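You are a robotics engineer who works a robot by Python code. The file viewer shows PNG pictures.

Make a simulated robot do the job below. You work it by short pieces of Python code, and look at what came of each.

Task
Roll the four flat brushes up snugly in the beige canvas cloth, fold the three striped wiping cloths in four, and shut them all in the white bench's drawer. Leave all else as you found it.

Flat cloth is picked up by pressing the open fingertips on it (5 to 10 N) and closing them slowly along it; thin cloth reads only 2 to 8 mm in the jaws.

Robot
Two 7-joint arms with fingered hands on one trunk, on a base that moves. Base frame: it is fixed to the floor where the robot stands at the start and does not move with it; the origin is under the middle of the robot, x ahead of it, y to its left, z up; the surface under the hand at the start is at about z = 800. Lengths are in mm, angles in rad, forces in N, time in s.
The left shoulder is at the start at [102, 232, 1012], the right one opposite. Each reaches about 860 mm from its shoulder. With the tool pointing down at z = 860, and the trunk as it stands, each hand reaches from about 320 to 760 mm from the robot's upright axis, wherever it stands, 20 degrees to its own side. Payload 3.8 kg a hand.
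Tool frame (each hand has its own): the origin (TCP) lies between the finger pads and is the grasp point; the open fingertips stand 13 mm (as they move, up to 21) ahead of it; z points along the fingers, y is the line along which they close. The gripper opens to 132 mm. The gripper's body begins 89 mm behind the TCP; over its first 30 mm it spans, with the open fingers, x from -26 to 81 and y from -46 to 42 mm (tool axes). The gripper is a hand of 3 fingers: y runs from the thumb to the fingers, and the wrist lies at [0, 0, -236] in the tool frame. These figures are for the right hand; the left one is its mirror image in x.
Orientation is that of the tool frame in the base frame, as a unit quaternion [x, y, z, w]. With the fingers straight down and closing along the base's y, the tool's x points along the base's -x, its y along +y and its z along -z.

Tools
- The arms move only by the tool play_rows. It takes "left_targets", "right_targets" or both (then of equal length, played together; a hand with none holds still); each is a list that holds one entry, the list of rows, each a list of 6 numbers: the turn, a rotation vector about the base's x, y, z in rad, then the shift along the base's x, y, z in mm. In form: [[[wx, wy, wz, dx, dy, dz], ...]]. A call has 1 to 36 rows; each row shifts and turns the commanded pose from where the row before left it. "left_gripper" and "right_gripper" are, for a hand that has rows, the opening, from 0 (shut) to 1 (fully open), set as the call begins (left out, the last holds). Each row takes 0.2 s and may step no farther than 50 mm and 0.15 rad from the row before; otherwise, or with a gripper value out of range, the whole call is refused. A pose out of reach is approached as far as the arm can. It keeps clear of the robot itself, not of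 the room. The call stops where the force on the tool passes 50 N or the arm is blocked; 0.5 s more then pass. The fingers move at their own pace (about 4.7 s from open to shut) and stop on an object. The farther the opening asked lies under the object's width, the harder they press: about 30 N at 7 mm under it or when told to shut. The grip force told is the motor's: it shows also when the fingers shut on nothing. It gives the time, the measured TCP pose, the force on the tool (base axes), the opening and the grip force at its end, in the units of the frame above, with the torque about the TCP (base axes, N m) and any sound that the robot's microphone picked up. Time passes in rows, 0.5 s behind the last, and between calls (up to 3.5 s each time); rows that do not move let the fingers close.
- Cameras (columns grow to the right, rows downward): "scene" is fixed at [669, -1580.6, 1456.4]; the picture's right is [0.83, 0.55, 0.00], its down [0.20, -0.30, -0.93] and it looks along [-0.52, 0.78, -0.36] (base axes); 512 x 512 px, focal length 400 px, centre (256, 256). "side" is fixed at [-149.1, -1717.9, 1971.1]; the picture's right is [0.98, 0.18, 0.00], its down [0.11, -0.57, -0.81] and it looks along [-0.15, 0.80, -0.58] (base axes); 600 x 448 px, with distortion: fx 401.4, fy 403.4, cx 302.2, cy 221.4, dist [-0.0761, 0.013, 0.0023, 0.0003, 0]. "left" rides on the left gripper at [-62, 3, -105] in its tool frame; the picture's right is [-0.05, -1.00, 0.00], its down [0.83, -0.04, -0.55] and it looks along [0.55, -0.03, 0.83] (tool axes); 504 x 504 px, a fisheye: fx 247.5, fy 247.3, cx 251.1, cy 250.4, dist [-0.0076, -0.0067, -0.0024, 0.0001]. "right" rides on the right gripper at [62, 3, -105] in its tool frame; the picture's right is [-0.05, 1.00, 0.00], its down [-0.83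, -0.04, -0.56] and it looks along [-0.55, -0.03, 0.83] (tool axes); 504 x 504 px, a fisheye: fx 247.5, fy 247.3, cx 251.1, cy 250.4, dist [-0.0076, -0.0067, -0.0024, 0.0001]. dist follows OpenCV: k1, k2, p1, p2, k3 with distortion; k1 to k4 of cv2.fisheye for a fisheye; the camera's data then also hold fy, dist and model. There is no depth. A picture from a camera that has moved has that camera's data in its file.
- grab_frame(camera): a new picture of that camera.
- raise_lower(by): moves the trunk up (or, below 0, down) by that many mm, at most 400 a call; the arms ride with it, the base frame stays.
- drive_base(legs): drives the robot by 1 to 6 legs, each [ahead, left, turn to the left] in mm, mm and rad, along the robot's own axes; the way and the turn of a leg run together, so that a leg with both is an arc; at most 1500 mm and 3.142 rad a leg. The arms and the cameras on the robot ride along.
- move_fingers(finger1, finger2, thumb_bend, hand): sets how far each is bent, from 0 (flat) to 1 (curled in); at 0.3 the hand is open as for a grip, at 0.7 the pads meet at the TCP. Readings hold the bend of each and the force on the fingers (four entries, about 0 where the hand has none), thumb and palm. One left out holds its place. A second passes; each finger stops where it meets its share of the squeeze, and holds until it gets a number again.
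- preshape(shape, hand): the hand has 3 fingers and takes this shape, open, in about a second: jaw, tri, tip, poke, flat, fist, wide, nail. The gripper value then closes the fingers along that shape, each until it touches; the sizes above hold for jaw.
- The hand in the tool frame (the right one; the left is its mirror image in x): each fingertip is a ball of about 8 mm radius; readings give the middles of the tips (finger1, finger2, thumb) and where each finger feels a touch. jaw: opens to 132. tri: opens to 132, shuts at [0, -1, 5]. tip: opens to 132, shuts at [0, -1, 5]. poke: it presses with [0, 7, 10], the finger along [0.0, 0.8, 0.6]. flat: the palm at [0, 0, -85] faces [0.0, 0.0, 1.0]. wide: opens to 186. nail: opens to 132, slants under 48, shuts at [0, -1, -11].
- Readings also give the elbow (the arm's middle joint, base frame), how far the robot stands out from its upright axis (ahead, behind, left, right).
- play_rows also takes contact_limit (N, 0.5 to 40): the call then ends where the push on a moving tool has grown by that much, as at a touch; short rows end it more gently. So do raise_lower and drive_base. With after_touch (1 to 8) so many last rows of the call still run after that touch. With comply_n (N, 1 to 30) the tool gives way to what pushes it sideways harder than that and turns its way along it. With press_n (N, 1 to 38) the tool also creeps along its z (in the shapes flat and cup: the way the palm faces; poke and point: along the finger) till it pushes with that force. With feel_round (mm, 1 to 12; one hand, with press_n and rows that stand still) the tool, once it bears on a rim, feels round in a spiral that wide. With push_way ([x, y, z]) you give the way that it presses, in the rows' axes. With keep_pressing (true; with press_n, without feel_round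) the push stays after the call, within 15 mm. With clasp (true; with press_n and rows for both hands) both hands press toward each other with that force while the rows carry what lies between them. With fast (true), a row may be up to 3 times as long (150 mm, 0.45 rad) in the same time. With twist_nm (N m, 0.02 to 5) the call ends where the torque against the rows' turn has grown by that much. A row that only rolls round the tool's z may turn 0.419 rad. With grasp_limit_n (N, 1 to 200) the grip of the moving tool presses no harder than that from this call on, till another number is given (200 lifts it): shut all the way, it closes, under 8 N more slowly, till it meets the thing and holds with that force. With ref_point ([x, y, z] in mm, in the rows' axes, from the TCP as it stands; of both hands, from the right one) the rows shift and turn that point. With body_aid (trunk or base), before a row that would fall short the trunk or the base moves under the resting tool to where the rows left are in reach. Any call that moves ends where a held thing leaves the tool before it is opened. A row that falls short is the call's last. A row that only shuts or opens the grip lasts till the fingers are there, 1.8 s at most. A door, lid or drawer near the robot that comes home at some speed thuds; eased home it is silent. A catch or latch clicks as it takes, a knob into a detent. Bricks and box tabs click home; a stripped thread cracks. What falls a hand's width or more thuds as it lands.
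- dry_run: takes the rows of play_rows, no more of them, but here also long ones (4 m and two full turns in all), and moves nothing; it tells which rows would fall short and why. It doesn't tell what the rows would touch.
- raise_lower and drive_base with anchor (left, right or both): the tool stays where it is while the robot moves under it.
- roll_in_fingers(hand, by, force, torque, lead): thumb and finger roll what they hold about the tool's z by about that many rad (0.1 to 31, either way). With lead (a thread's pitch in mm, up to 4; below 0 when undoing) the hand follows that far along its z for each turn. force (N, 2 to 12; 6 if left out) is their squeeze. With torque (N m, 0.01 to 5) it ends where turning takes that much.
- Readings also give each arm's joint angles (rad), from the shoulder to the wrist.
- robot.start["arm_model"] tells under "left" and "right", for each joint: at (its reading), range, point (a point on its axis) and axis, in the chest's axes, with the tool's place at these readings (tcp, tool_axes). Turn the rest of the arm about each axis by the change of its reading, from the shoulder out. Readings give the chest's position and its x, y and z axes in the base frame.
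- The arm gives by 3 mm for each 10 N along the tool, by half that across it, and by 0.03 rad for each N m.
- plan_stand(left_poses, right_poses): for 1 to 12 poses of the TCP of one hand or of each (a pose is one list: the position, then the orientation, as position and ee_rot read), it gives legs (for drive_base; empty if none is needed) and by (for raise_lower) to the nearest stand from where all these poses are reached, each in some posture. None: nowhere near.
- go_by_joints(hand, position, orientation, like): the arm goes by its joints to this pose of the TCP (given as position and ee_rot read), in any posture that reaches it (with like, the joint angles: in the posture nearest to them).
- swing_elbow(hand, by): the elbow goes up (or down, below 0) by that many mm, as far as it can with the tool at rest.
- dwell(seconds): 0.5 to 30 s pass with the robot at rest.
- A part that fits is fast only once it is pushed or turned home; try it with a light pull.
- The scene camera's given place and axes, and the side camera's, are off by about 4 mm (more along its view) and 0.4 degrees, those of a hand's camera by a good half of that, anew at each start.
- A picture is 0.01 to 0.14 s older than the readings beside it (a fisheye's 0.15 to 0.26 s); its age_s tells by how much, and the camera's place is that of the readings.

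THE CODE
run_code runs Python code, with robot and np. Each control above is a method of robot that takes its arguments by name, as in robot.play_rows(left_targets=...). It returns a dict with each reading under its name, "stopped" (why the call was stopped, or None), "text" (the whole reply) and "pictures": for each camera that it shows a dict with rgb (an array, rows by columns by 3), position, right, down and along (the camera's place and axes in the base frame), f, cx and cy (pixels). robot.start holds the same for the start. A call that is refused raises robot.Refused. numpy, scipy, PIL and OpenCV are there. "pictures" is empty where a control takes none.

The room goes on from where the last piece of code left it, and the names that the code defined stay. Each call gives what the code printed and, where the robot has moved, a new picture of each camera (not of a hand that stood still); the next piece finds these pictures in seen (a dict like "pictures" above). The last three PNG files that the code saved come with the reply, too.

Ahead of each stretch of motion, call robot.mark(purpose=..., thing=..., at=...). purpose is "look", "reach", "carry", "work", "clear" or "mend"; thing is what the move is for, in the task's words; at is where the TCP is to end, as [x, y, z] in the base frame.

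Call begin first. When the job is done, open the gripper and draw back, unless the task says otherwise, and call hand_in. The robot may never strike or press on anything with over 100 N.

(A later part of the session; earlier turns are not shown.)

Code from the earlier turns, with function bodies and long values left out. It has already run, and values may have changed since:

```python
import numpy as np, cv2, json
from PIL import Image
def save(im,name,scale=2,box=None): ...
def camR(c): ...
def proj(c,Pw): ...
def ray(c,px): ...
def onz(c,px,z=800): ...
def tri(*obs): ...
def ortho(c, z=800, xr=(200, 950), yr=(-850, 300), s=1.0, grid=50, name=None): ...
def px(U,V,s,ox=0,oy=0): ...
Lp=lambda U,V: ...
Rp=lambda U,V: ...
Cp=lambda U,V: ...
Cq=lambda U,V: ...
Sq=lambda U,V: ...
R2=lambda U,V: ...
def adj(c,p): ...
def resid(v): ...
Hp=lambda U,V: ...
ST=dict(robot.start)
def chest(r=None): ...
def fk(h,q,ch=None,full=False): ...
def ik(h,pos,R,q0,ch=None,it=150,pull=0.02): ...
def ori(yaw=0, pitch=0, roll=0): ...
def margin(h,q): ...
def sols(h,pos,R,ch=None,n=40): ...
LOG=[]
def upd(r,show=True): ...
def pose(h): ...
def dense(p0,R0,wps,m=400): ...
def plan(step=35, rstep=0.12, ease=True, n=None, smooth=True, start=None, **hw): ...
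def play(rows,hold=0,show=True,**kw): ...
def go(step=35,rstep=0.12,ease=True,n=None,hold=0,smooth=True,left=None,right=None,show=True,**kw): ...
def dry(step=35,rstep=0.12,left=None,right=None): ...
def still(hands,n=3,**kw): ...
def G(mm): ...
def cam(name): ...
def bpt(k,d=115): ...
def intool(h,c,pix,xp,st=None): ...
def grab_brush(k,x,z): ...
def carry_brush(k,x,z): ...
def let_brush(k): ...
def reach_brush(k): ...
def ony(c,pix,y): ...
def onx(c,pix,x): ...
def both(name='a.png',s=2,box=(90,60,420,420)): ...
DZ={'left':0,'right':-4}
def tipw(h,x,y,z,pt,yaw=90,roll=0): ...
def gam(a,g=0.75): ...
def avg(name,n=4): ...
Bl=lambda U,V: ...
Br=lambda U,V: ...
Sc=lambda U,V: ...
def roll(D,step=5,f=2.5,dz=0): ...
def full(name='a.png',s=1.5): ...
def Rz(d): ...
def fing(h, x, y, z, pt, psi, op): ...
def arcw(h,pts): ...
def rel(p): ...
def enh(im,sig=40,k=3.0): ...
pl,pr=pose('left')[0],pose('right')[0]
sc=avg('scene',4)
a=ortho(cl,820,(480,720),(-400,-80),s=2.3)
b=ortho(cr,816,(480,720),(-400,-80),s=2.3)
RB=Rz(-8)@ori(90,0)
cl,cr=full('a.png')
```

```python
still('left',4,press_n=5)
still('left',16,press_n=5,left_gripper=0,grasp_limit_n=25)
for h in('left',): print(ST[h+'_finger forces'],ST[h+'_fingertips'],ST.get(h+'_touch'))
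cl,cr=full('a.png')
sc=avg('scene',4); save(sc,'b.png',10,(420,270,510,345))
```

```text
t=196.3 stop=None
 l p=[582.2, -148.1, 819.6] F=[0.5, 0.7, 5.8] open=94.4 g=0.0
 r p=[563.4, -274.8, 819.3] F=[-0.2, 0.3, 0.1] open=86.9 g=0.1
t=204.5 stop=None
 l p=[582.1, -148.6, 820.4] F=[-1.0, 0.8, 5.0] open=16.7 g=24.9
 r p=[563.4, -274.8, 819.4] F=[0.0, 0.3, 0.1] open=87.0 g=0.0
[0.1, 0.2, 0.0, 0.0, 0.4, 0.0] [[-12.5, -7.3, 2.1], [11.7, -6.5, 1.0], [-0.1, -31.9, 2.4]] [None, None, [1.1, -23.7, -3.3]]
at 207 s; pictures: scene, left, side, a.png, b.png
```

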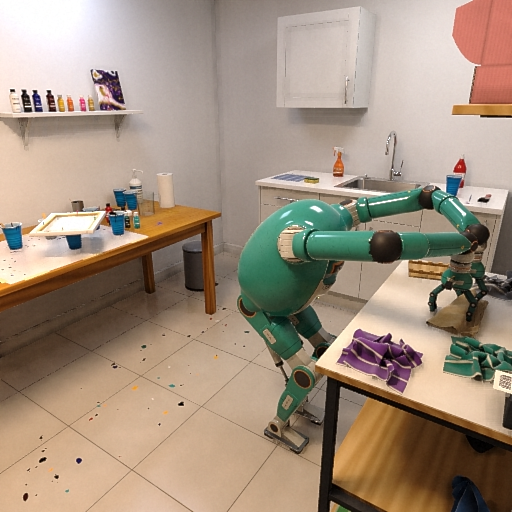

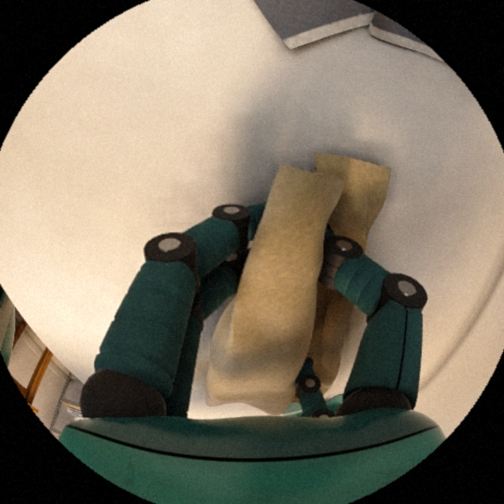

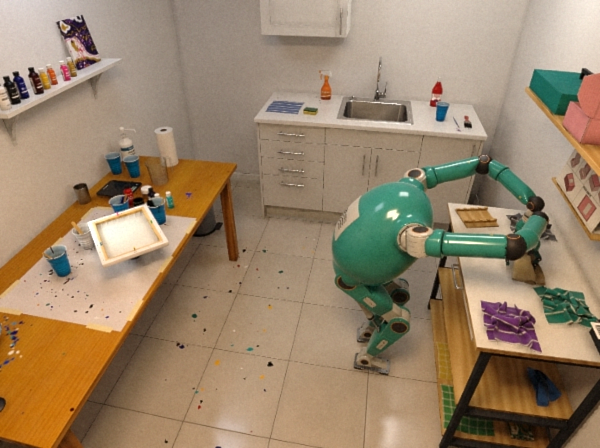

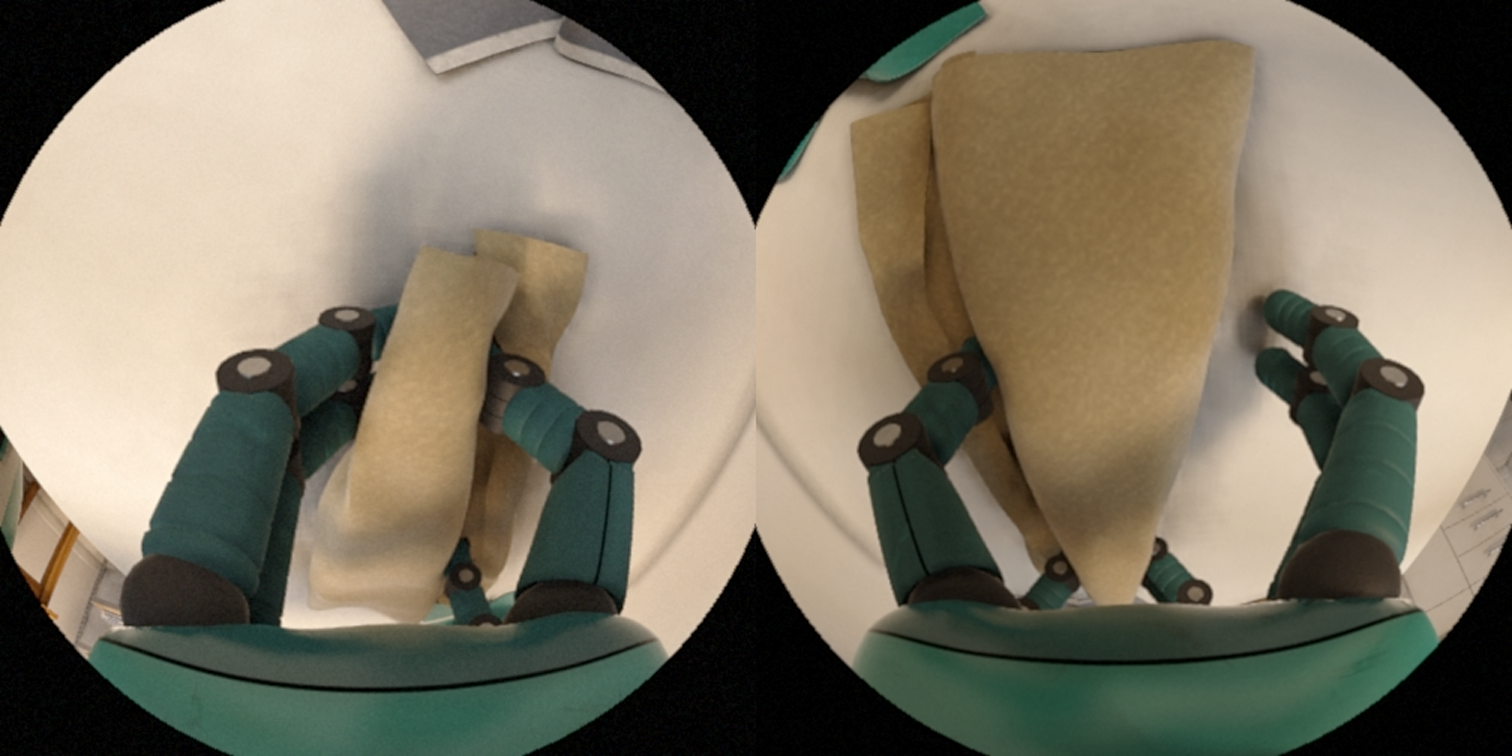

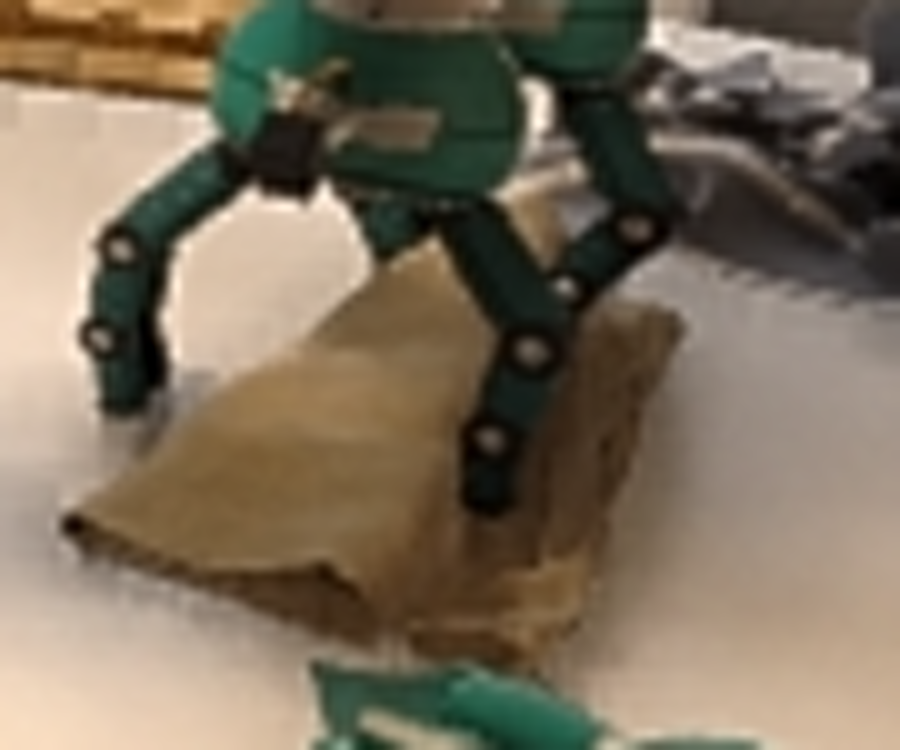

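```python
still('right',3,press_n=5)
still('right',14,press_n=5,right_gripper=0,grasp_limit_n=22)
for h in('left','right'): print(ST[h+'_finger forces'],ST[h+'_fingertips'],ST.get(h+'_touch'))
cl,cr=full('a.png')
sc=avg('scene',4); save(sc,'b.png',10,(420,270,510,345))
```

```text
t=207.8 stop=None
 l p=[582.5, -148.5, 821.1] F=[0.2, 0.5, 5.3] open=16.0 g=24.9
 r p=[563.7, -274.8, 815.6] F=[0.1, 1.0, 5.2] open=88.4 g=0.1
t=215.9 stop=None
 l p=[582.3, -148.7, 821.3] F=[-0.4, 1.0, 6.1] open=15.8 g=25.1
 r p=[563.9, -274.5, 815.8] F=[0.6, -0.5, 5.2] open=17.7 g=22.3
[0.1, 0.5, 0.1, 0.1, 0.1, 0.1] [[-12.5, -7.3, 2.1], [12.1, -5.7, 1.2], [1.0, -29.8, 1.7]] [None, [11.8, -11.8, 7.0], None]
[0.7, 0.0, 0.0, 0.0, 0.3, 0.0] [[12.1, -3.1, 2.9], [-12.1, -3.2, 3.0], [0.5, -32.7, 3.7]] [[12.2, -10.1, 4.4], None, [0.1, -23.9, 4.1]]
at 220 s; pictures: scene, right, side, a.png, b.png
```

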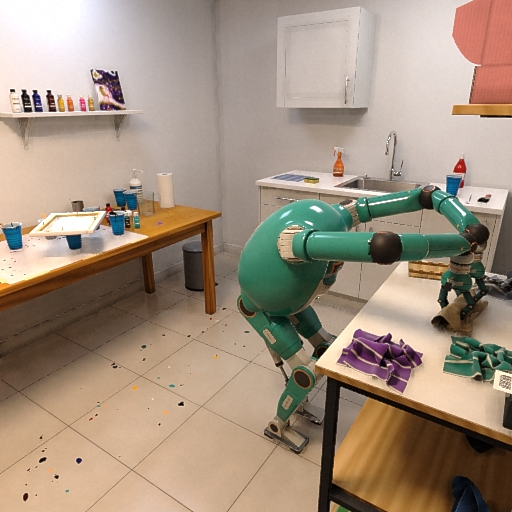

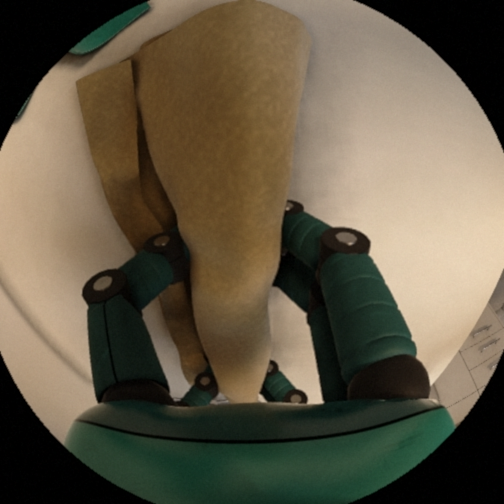

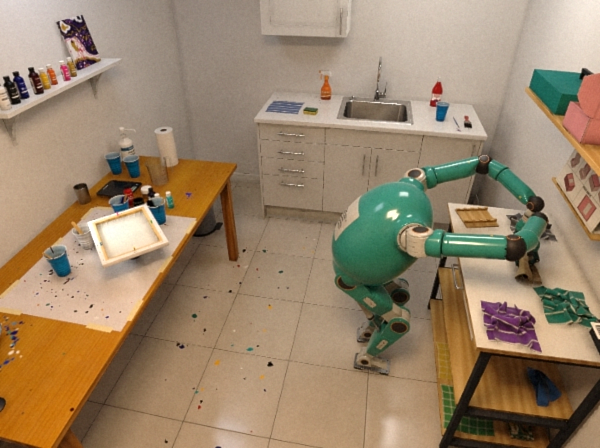

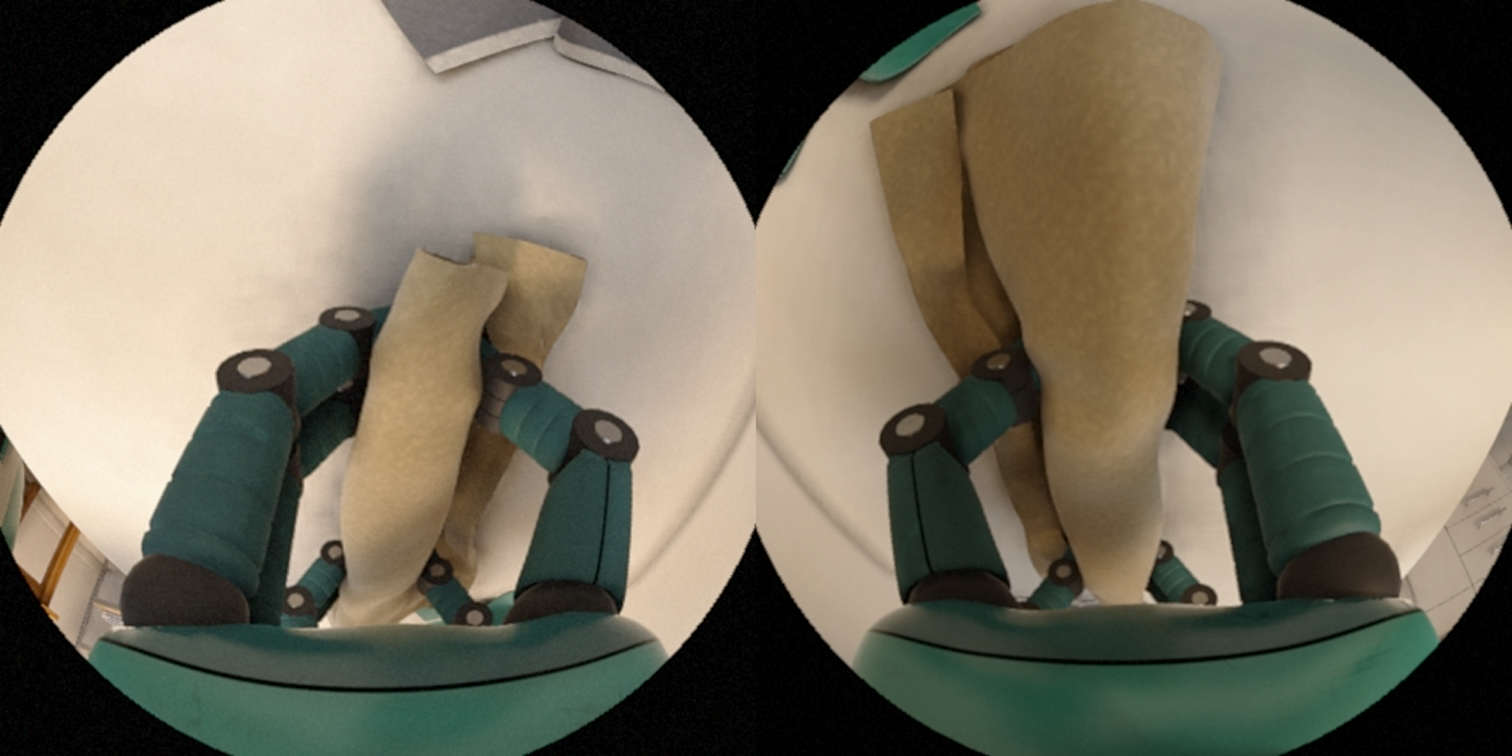

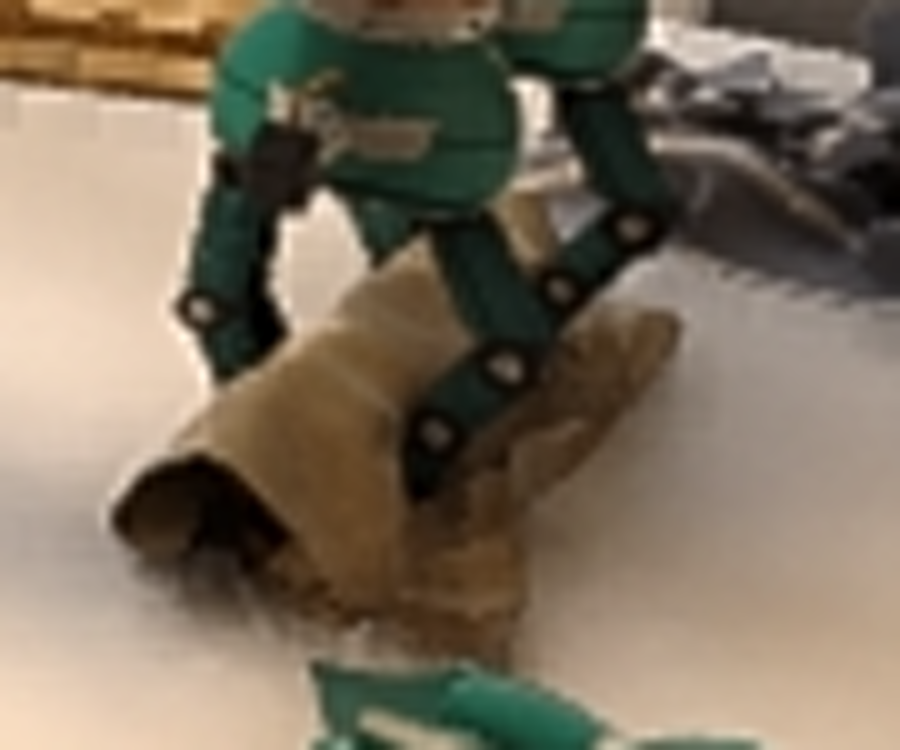

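```python
robot.mark(purpose='work',thing='rolled canvas with the brushes',at=[582,-148,890])
pl,pr=pose('left')[0],pose('right')[0]
go(left=[(pl+[0,0,18],RB)],right=[(pr+[0,0,19],RB)],step=5,ease=False)
if not ST['stopped']:
    go(left=[(pl+[0,0,72],Rz(-8)@ori(90,10))],right=[(pr+[0,0,73],Rz(-8)@ori(90,10))],step=14)
for h in('left','right'): print(ST[h+'_finger forces'],ST[h+'_fingertips'],ST.get(h+'_touch'))
cl,cr=full('a.png')
sc=avg('scene',4); save(sc,'b.png',10,(420,260,510,345))
```

```text
t=221.1 stop=None
 l p=[581.5, -149.2, 837.1] F=[-1.0, -0.9, -0.5] open=13.9 g=9.4
 r p=[563.5, -275.2, 832.8] F=[0.6, 1.4, -0.7] open=16.3 g=21.8
t=223.2 stop=None
 l p=[582.7, -148.0, 893.3] F=[-0.3, -0.4, -0.7] open=9.5 g=9.6
 r p=[563.7, -274.2, 888.7] F=[0.0, 0.6, -0.4] open=14.1 g=16.9
[0.1, 0.1, 0.0, 0.0, 0.1, 0.1] [[-12.0, -4.3, 3.3], [12.1, -4.0, 3.8], [-0.3, -24.4, 2.8]] [None, [11.8, -11.8, 7.0], None]
[2.5, 0.1, 0.0, 0.0, 0.2, 0.0] [[12.1, -3.1, 2.9], [-11.9, -6.5, 2.0], [0.1, -28.3, 1.2]] [[11.8, -8.2, 6.6], None, None]
at 230 s; pictures: scene, right, left, side, a.png, b.png
```

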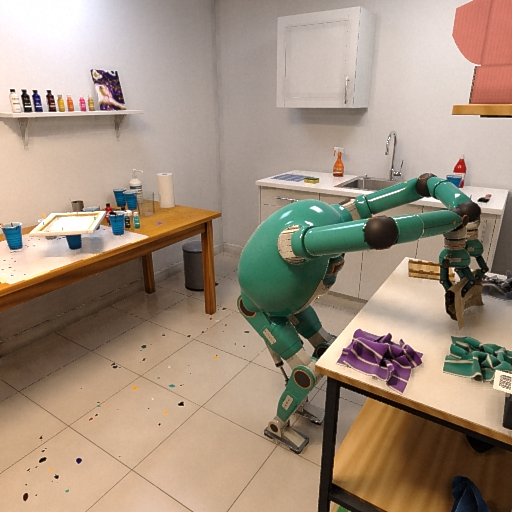

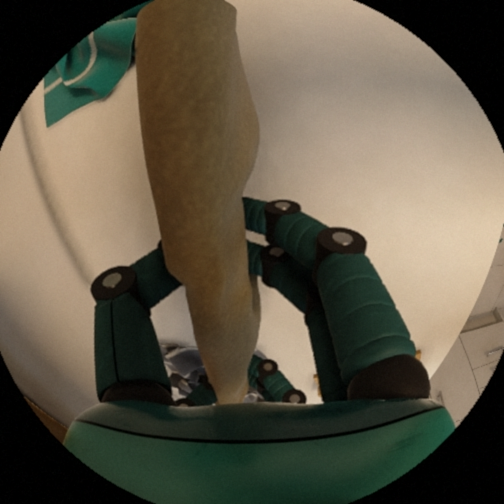

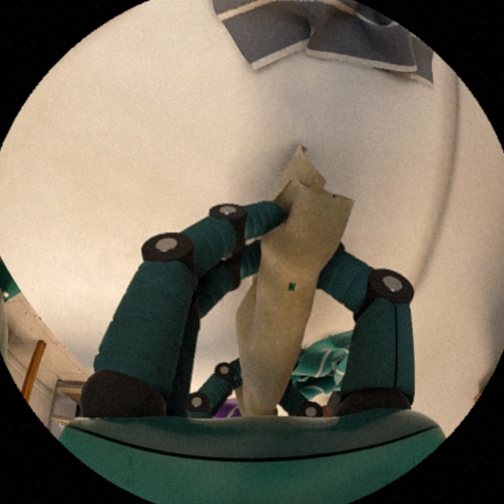

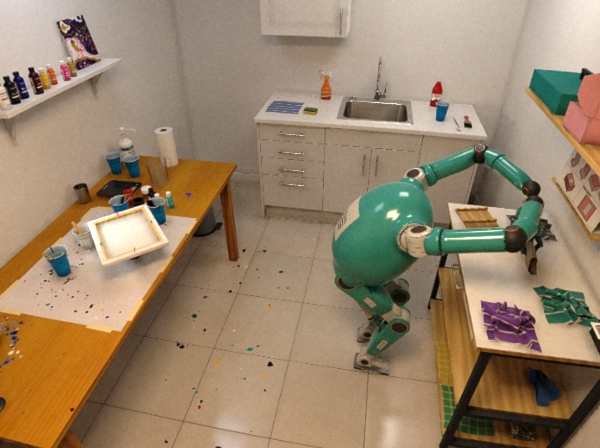

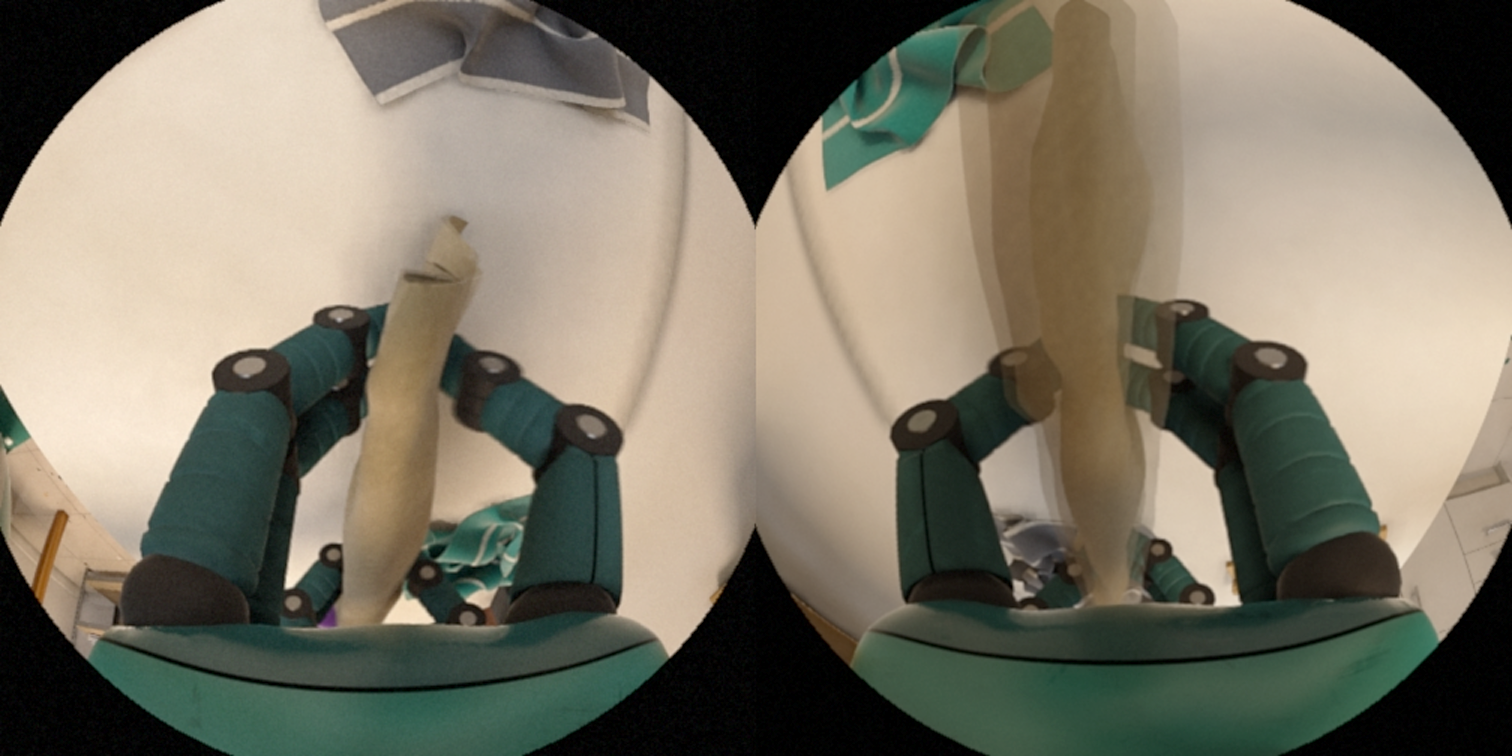

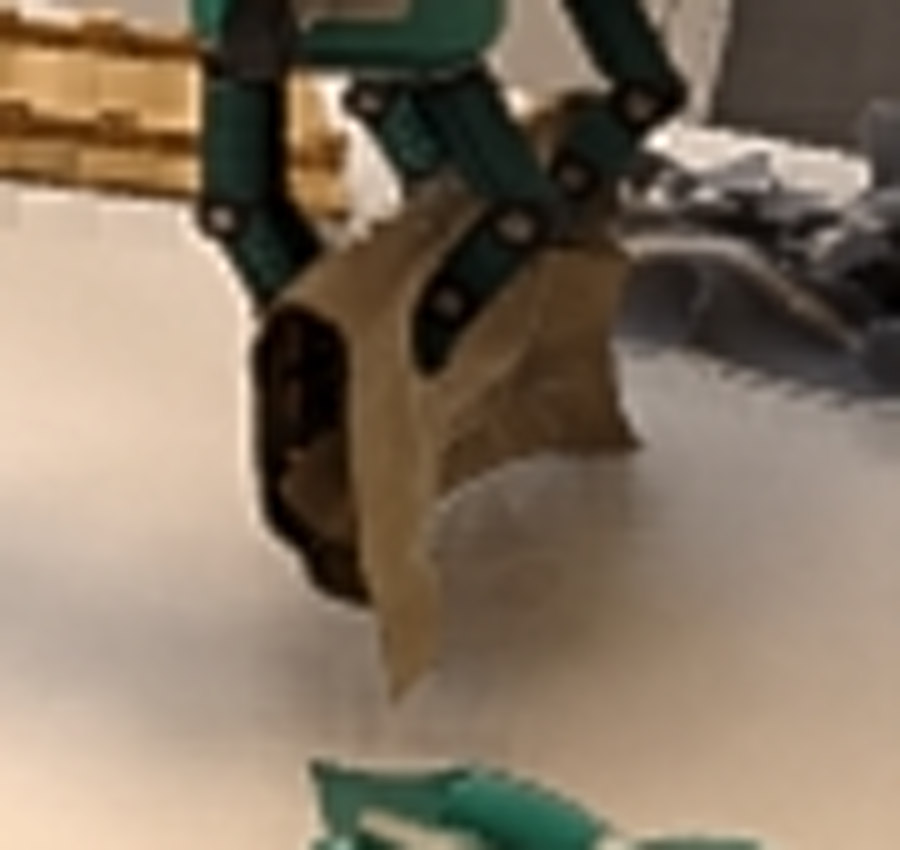

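```python
robot.mark(purpose='work',thing='rolled canvas with the brushes',at=[718,-140,835])
def two(x,y,z,pt,psi):
    Rr=Rz(psi)@ori(90,pt); v=Rz(psi)@np.array([0,64.0,0])
    return (np.array([x,y,z])+v,Rr),(np.array([x,y,z-4.5])-v,Rr)
W=[two(590,-211,872,13,-8),two(630,-210,860,20,-6),two(680,-208,852,28,-3),two(712,-207,843,33,-1)]
go(left=[w[0] for w in W],right=[w[1] for w in W],step=17,rstep=0.06)
for h in('left','right'): print(ST[h+'_finger forces'],ST[h+'_fingertips'],ST.get(h+'_touch'))
sc=cam('scene'); save(sc,'b.png',10,(430,265,512,345))
```

```text
t=234.0 stop=None
 l p=[713.6, -142.6, 842.4] F=[-0.3, 0.3, -0.3] open=7.5 g=24.7
 r p=[711.4, -270.8, 838.8] F=[-0.2, 0.2, -0.6] open=10.0 g=22.2
[0.1, 0.3, 0.0, 0.1, 0.1, 0.0] [[-12.1, -6.4, 2.5], [11.7, -4.4, 3.1], [0.6, -20.3, 2.4]] [None, [11.8, -11.8, 7.0], None]
[0.5, 0.0, 0.0, 0.0, 0.1, 0.1] [[12.5, -6.4, 1.4], [-12.4, -6.4, 1.3], [-0.6, -21.0, 1.0]] [[13.2, -3.5, -8.7], None, None]
at 235 s; pictures: scene, right, left, side, b.png
```

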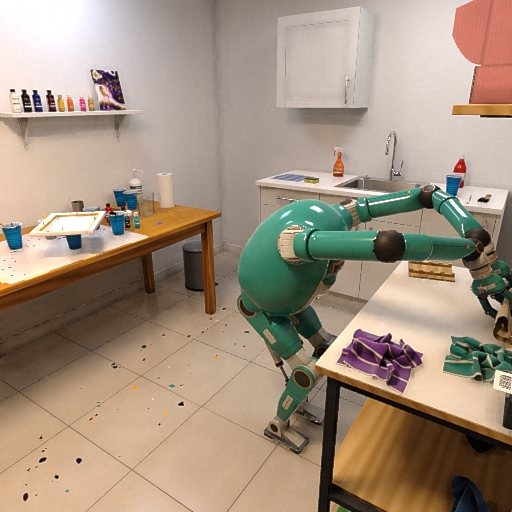

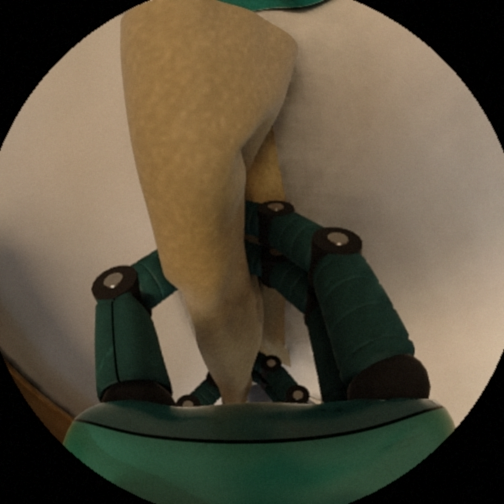

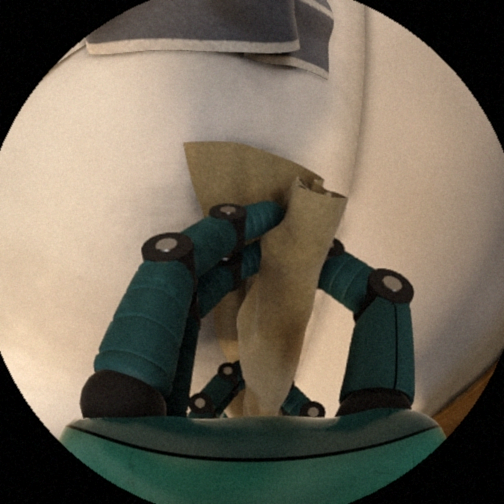

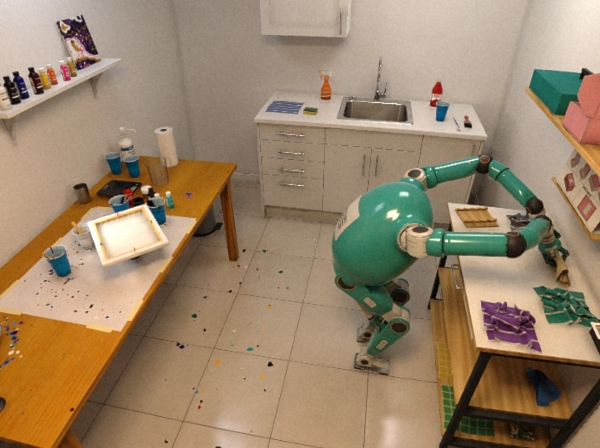

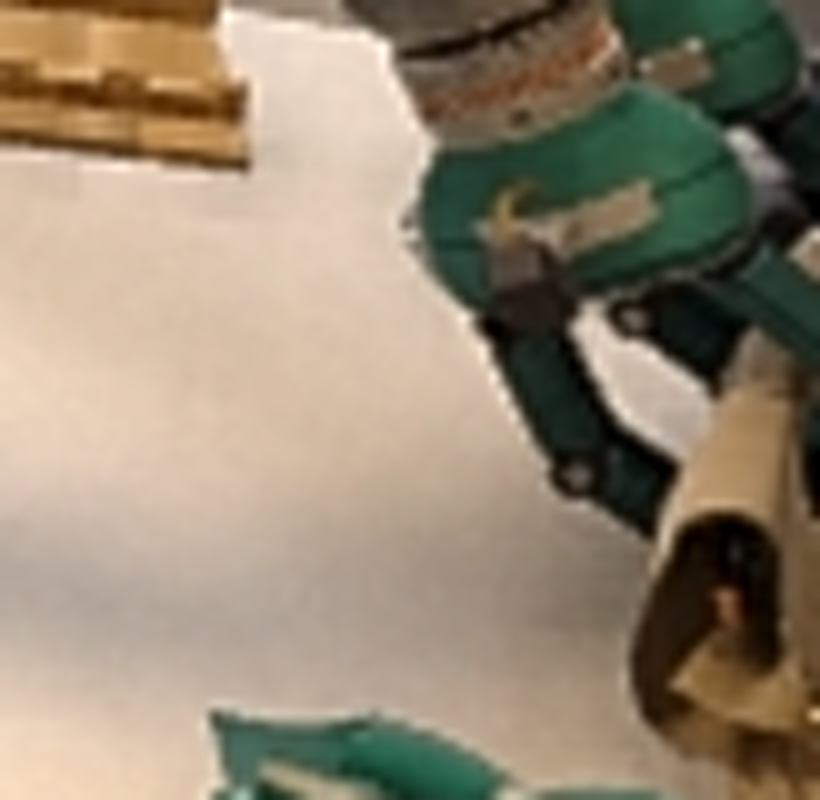

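```python
W=[two(718,-207,833,33,-1)]
go(left=[w[0] for w in W],right=[w[1] for w in W],step=4,ease=False,contact_limit=4)
robot.mark(purpose='clear',thing='rolled canvas with the brushes',at=[690,-143,895])
z0=pose('left')[0][2]
W=[two(718,-207,z0+3,30,-1)]
go(left=[w[0] for w in W],right=[w[1] for w in W],n=6,ease=False,left_gripper=G(36),right_gripper=G(36))
W=[two(714,-207,z0+20,26,-1),two(702,-207,z0+42,22,0),two(692,-207,z0+68,20,0)]
go(left=[w[0] for w in W],right=[w[1] for w in W],step=9,rstep=0.05,left_gripper=G(60),right_gripper=G(60))
cl,cr=full('a.png')
sc=avg('scene',3); save(sc,'b.png',10,(440,275,512,345))
a=ortho(cl,818,(600,830),(-400,-30),s=2); b=ortho(cr,814,(600,830),(-400,-30),s=2)
Image.fromarray(gam(np.hstack([a,b]))).save('c.png')
```

```text
t=237.7 stop=None
 l p=[719.1, -143.1, 833.2] F=[0.0, 0.4, -0.7] open=7.5 g=24.0
 r p=[716.9, -271.6, 828.9] F=[-0.2, -0.5, -0.4] open=10.0 g=22.4
t=239.4 stop=None
 l p=[719.0, -142.9, 836.2] F=[0.5, -0.3, -0.1] open=36.0 g=0.1
 r p=[716.6, -269.9, 831.6] F=[-1.0, 0.7, 0.9] open=23.1 g=5.0
t=242.2 stop=None
 l p=[691.9, -143.5, 901.3] F=[0.4, -0.3, 0.2] open=59.3 g=0.1
 r p=[692.1, -271.0, 896.4] F=[-0.3, 0.4, -0.2] open=59.8 g=0.1
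at 242 s; pictures: scene, right, left, side, a.png, b.png, c.png
```

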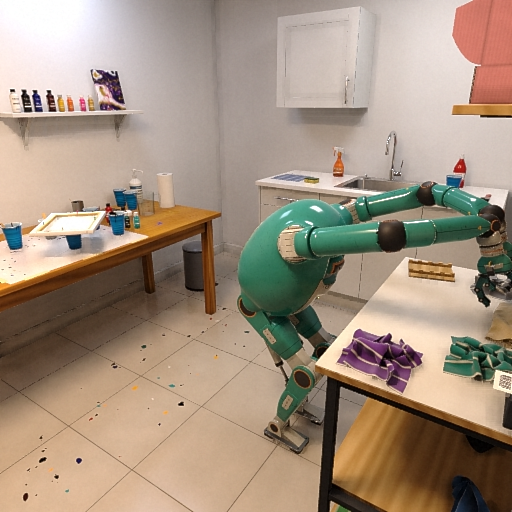

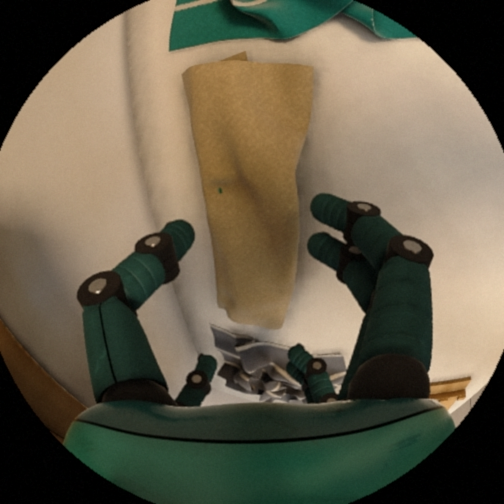

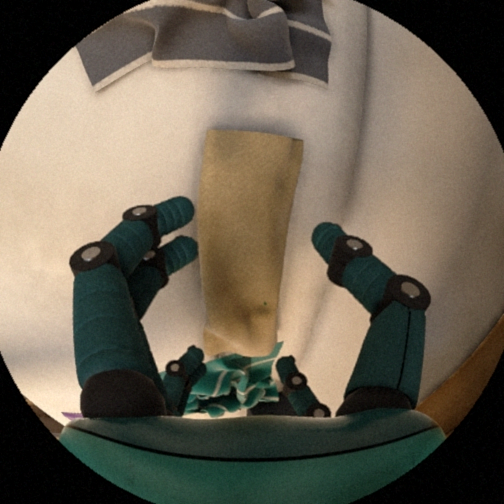

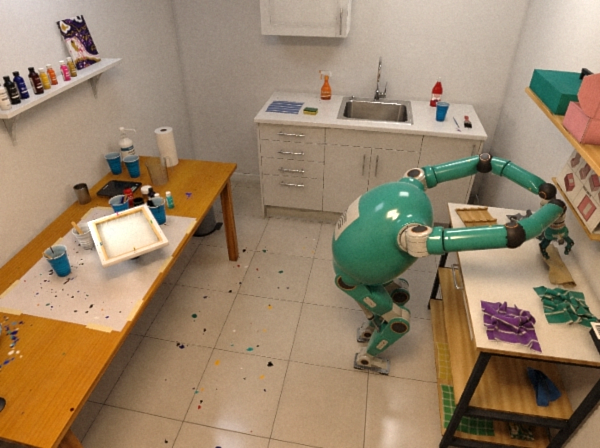

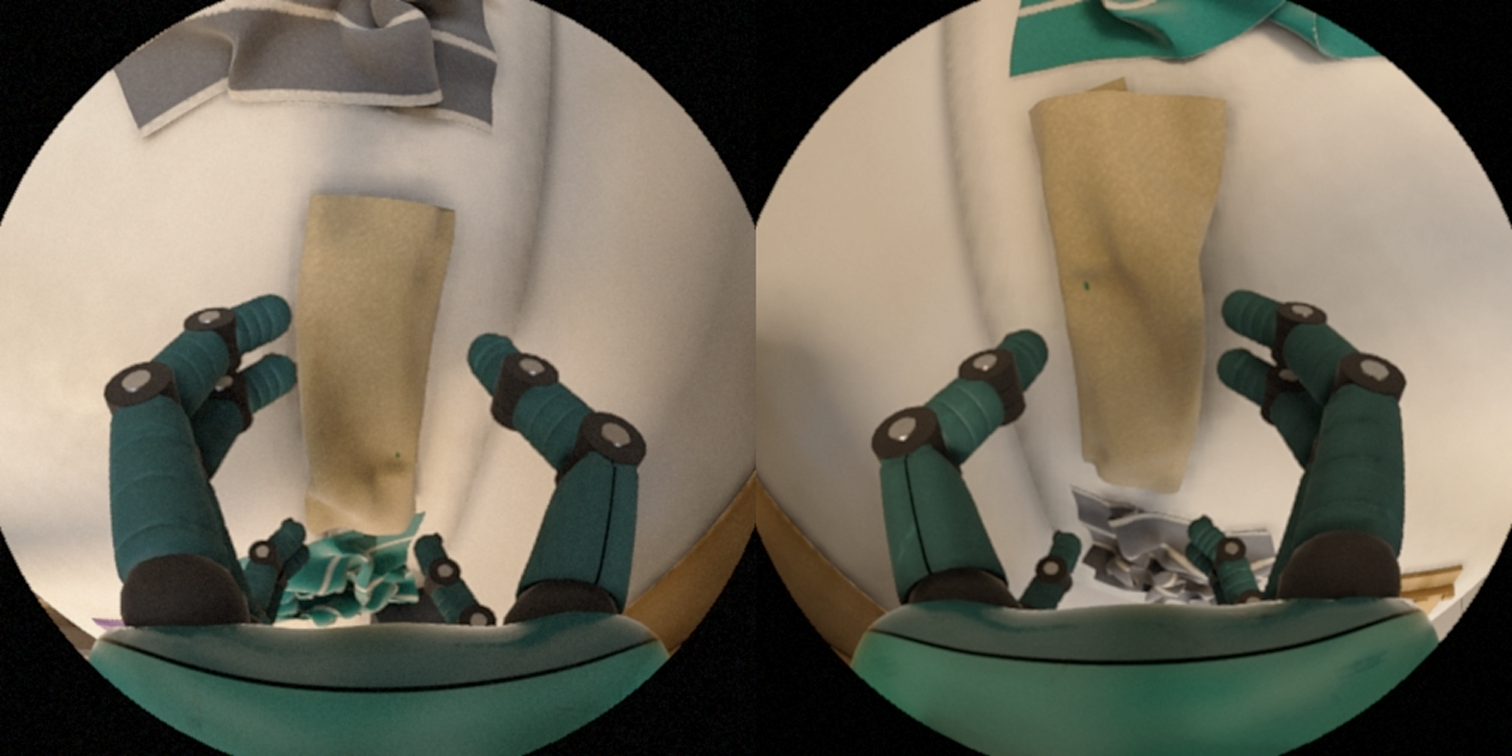

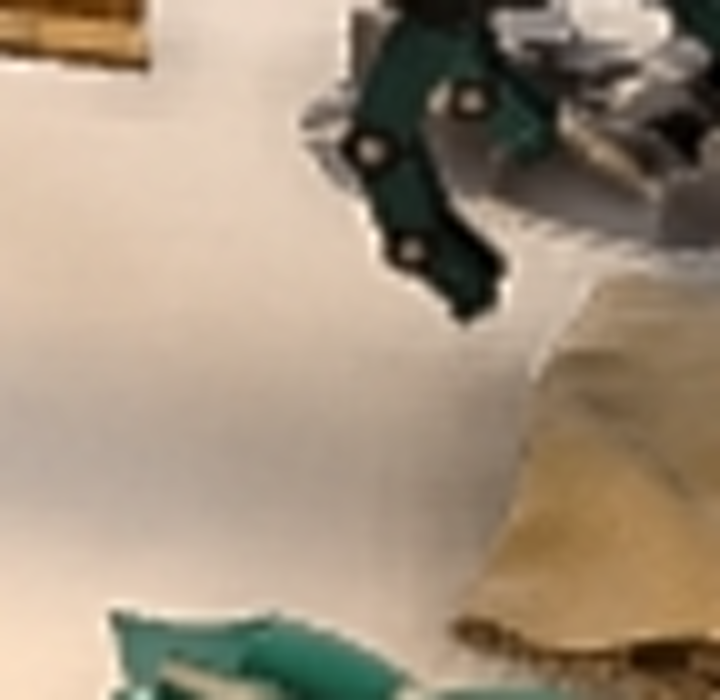

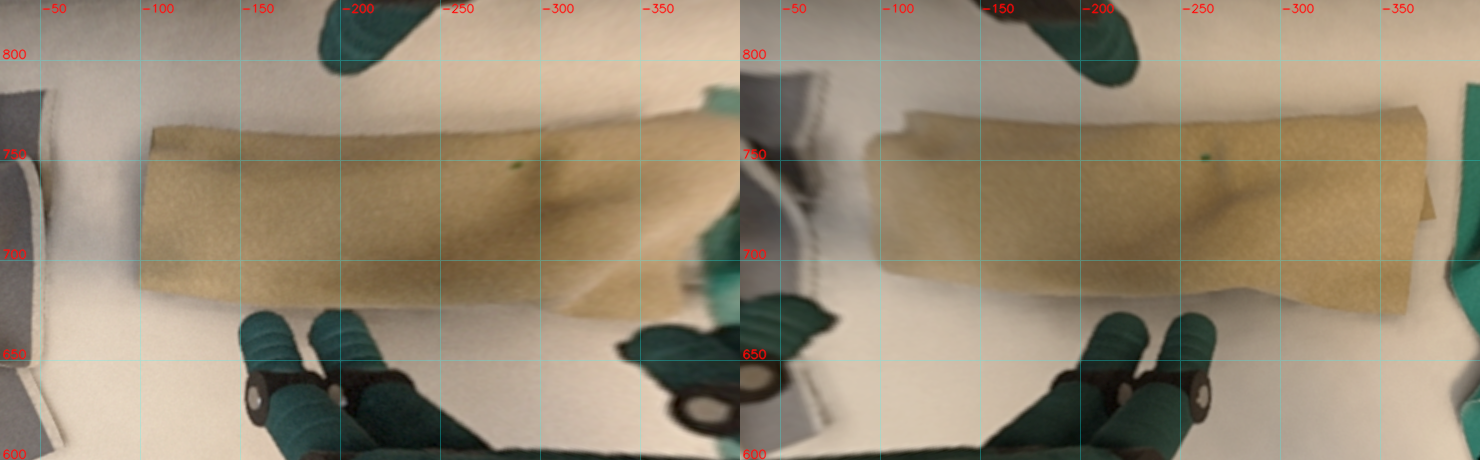

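```python
cl=avg('left',12); cr=avg('right',12)
def sweep(cl,cr,xr,yr,zs,s=1.0,dz=4.0,off=(0,0),win=9,sig=2.5):
    out=[]
    for z in zs:
        a=ortho(cl,z+dz,(xr[0]+off[0],xr[1]+off[0]),(yr[0]+off[1],yr[1]+off[1]),s=s,grid=0); b=ortho(cr,z,xr,yr,s=s,grid=0)
        h=min(a.shape[0],b.shape[0]); w=min(a.shape[1],b.shape[1])
        f=lambda im: (lambda g: cv2.GaussianBlur(g,(0,0),0.8*s)-cv2.GaussianBlur(g,(0,0),sig*s))(np.log(im[:h,:w].astype(np.float32).mean(2)+5))
        A,B=f(a),f(b); k=lambda x: cv2.GaussianBlur(x,(0,0),win*s*0.6)
        out.append(k(A*B)/np.sqrt(k(A*A)*k(B*B)+1e-12))
    return np.array(out)
zs=np.arange(800,850,1.0)
best=None
for ox in np.arange(-7,4,1.0):
    S=sweep(cl,cr,(660,790),(-390,-90),zs,off=(ox,0))
    sc_=S.max(0)[35:100,40:240].mean(); print(ox,round(float(sc_),3),end='; ')
    if best is None or sc_>best[0]: best=(sc_,ox,S)
S=best[2]; H=zs[S.argmax(0)]-802
col=cv2.applyColorMap(np.clip(H/45*255,0,255).astype(np.uint8),cv2.COLORMAP_JET)[...,::-1]
col=(col*np.clip(S.max(0)*2,0,1)[...,None]).astype(np.uint8)
Image.fromarray(cv2.resize(col,None,fx=4,fy=4,interpolation=cv2.INTER_NEAREST)).save('a.png')
a=ortho(cl,826,(650,800),(-400,-80),s=3.5,grid=25); b=ortho(cr,822,(650,800),(-400,-80),s=3.5,grid=25)
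Image.fromarray(np.vstack([enh(a,40,4),enh(b,40,4)])).save('c.png')
sd=avg('side',8); save(sd,'b.png',12,(525,235,600,300))
```

```text
-7.0 0.376; -6.0 0.431; -5.0 0.437; -4.0 0.413; -3.0 0.384; -2.0 0.335; -1.0 0.313; 0.0 0.322; 1.0 0.322; 2.0 0.3; 3.0 0.26;
at 242 s; pictures: a.png, c.png, b.png
```

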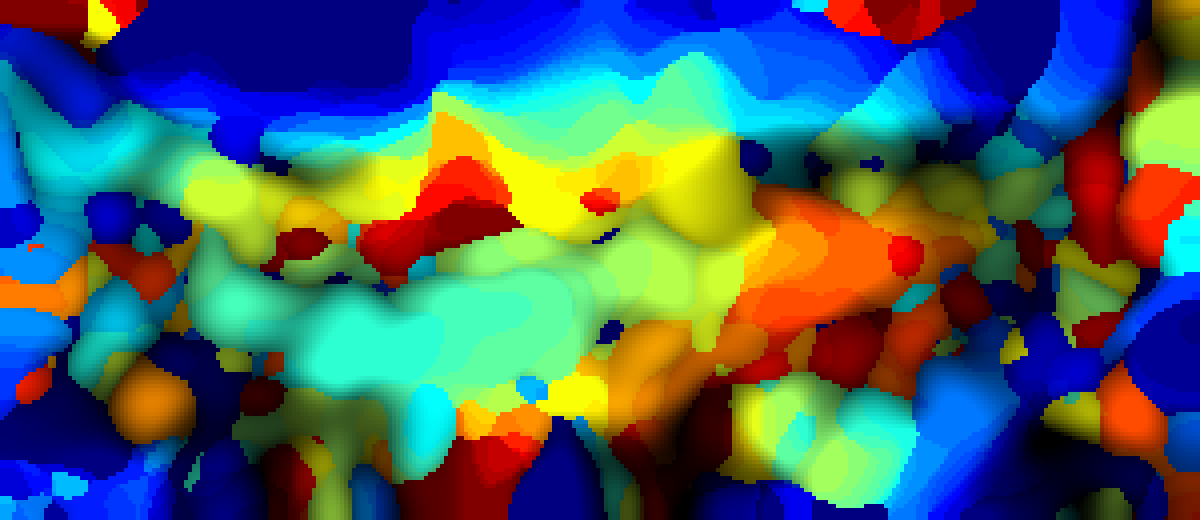

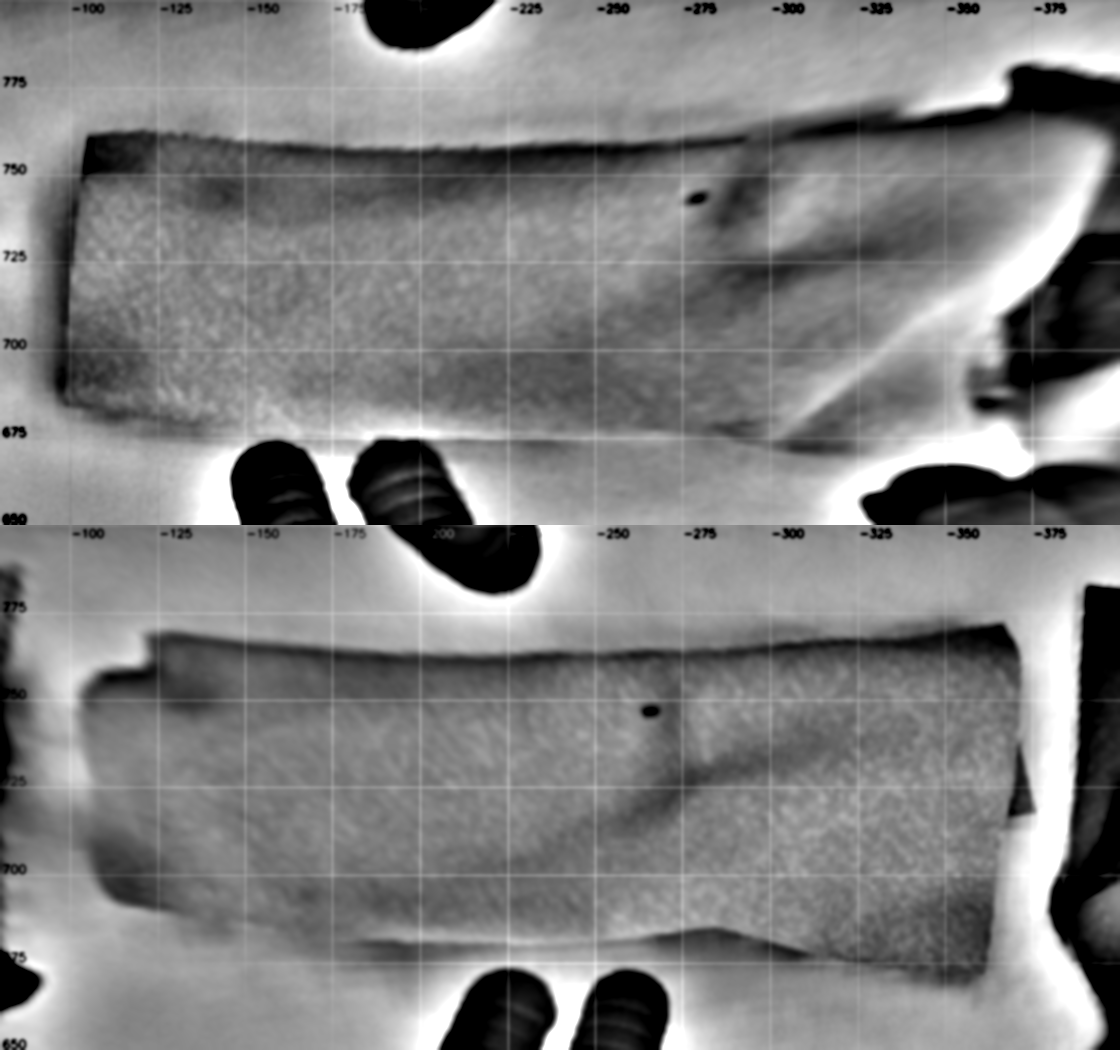

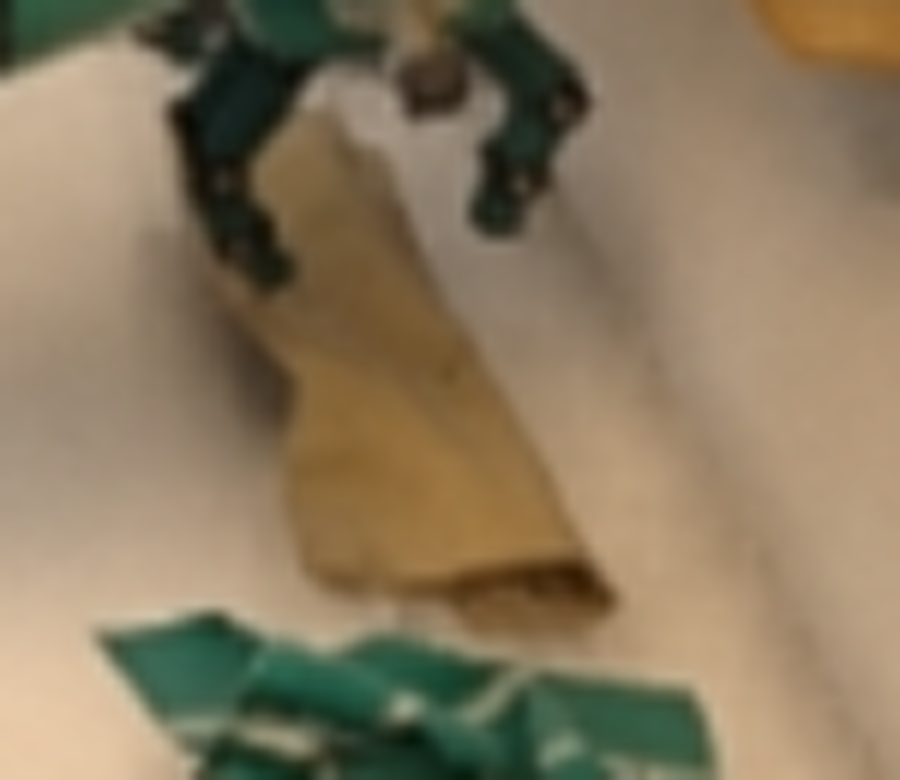

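```python
robot.mark(purpose='mend',thing='rolled canvas with the brushes',at=[690,-165,826])
L=[fing('left',679,-160,872,21,0,30),fing('left',682,-165,850,22,0,12),fing('left',682,-165,826,22,0,12)]
Rr=[fing('right',680,-295,872,21,0,30),fing('right',684,-305,850,22,0,12),fing('right',684,-305,826,22,0,12)]
go(left=L,right=Rr,n=10,left_gripper=G(12),right_gripper=G(12))
still(['left','right'],6,press_n=5,push_way=[0,0,-1])
def tips(h):
    p,R=pose(h); return np.array([p+R@np.array(t) for t in ST[h+'_fingertips']])
for h in('left','right'): print(h,(tips(h)-[0,0,DZ[h]]).round(1).tolist(),ST[h+'_finger forces'])
cl,cr=full('a.png')
```

```text
t=244.6 stop=None
 l p=[693.3, -165.0, 835.3] F=[-0.5, -0.3, 0.5] open=12.1 g=0.0
 r p=[694.7, -305.6, 831.2] F=[-0.3, 0.5, 0.0] open=11.7 g=0.1
t=246.2 stop=None
 l p=[693.1, -165.5, 826.0] F=[-0.3, -0.1, 2.7] open=12.6 g=0.1
 r p=[695.2, -305.9, 822.8] F=[-0.6, 0.2, 3.0] open=12.8 g=0.0
left [[683.3, -152.9, 816.5], [682.3, -178.1, 816.6], [708.6, -165.4, 828.7]] [0.1, 0.0, 0.1, 0.0, 0.0, 0.1]
right [[685.1, -317.9, 817.2], [684.4, -294.3, 816.8], [710.4, -306.1, 829.4]] [0.0, 0.0, 0.0, 0.1, 0.3, 0.1]
at 246 s; pictures: scene, right, left, side, a.png
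```

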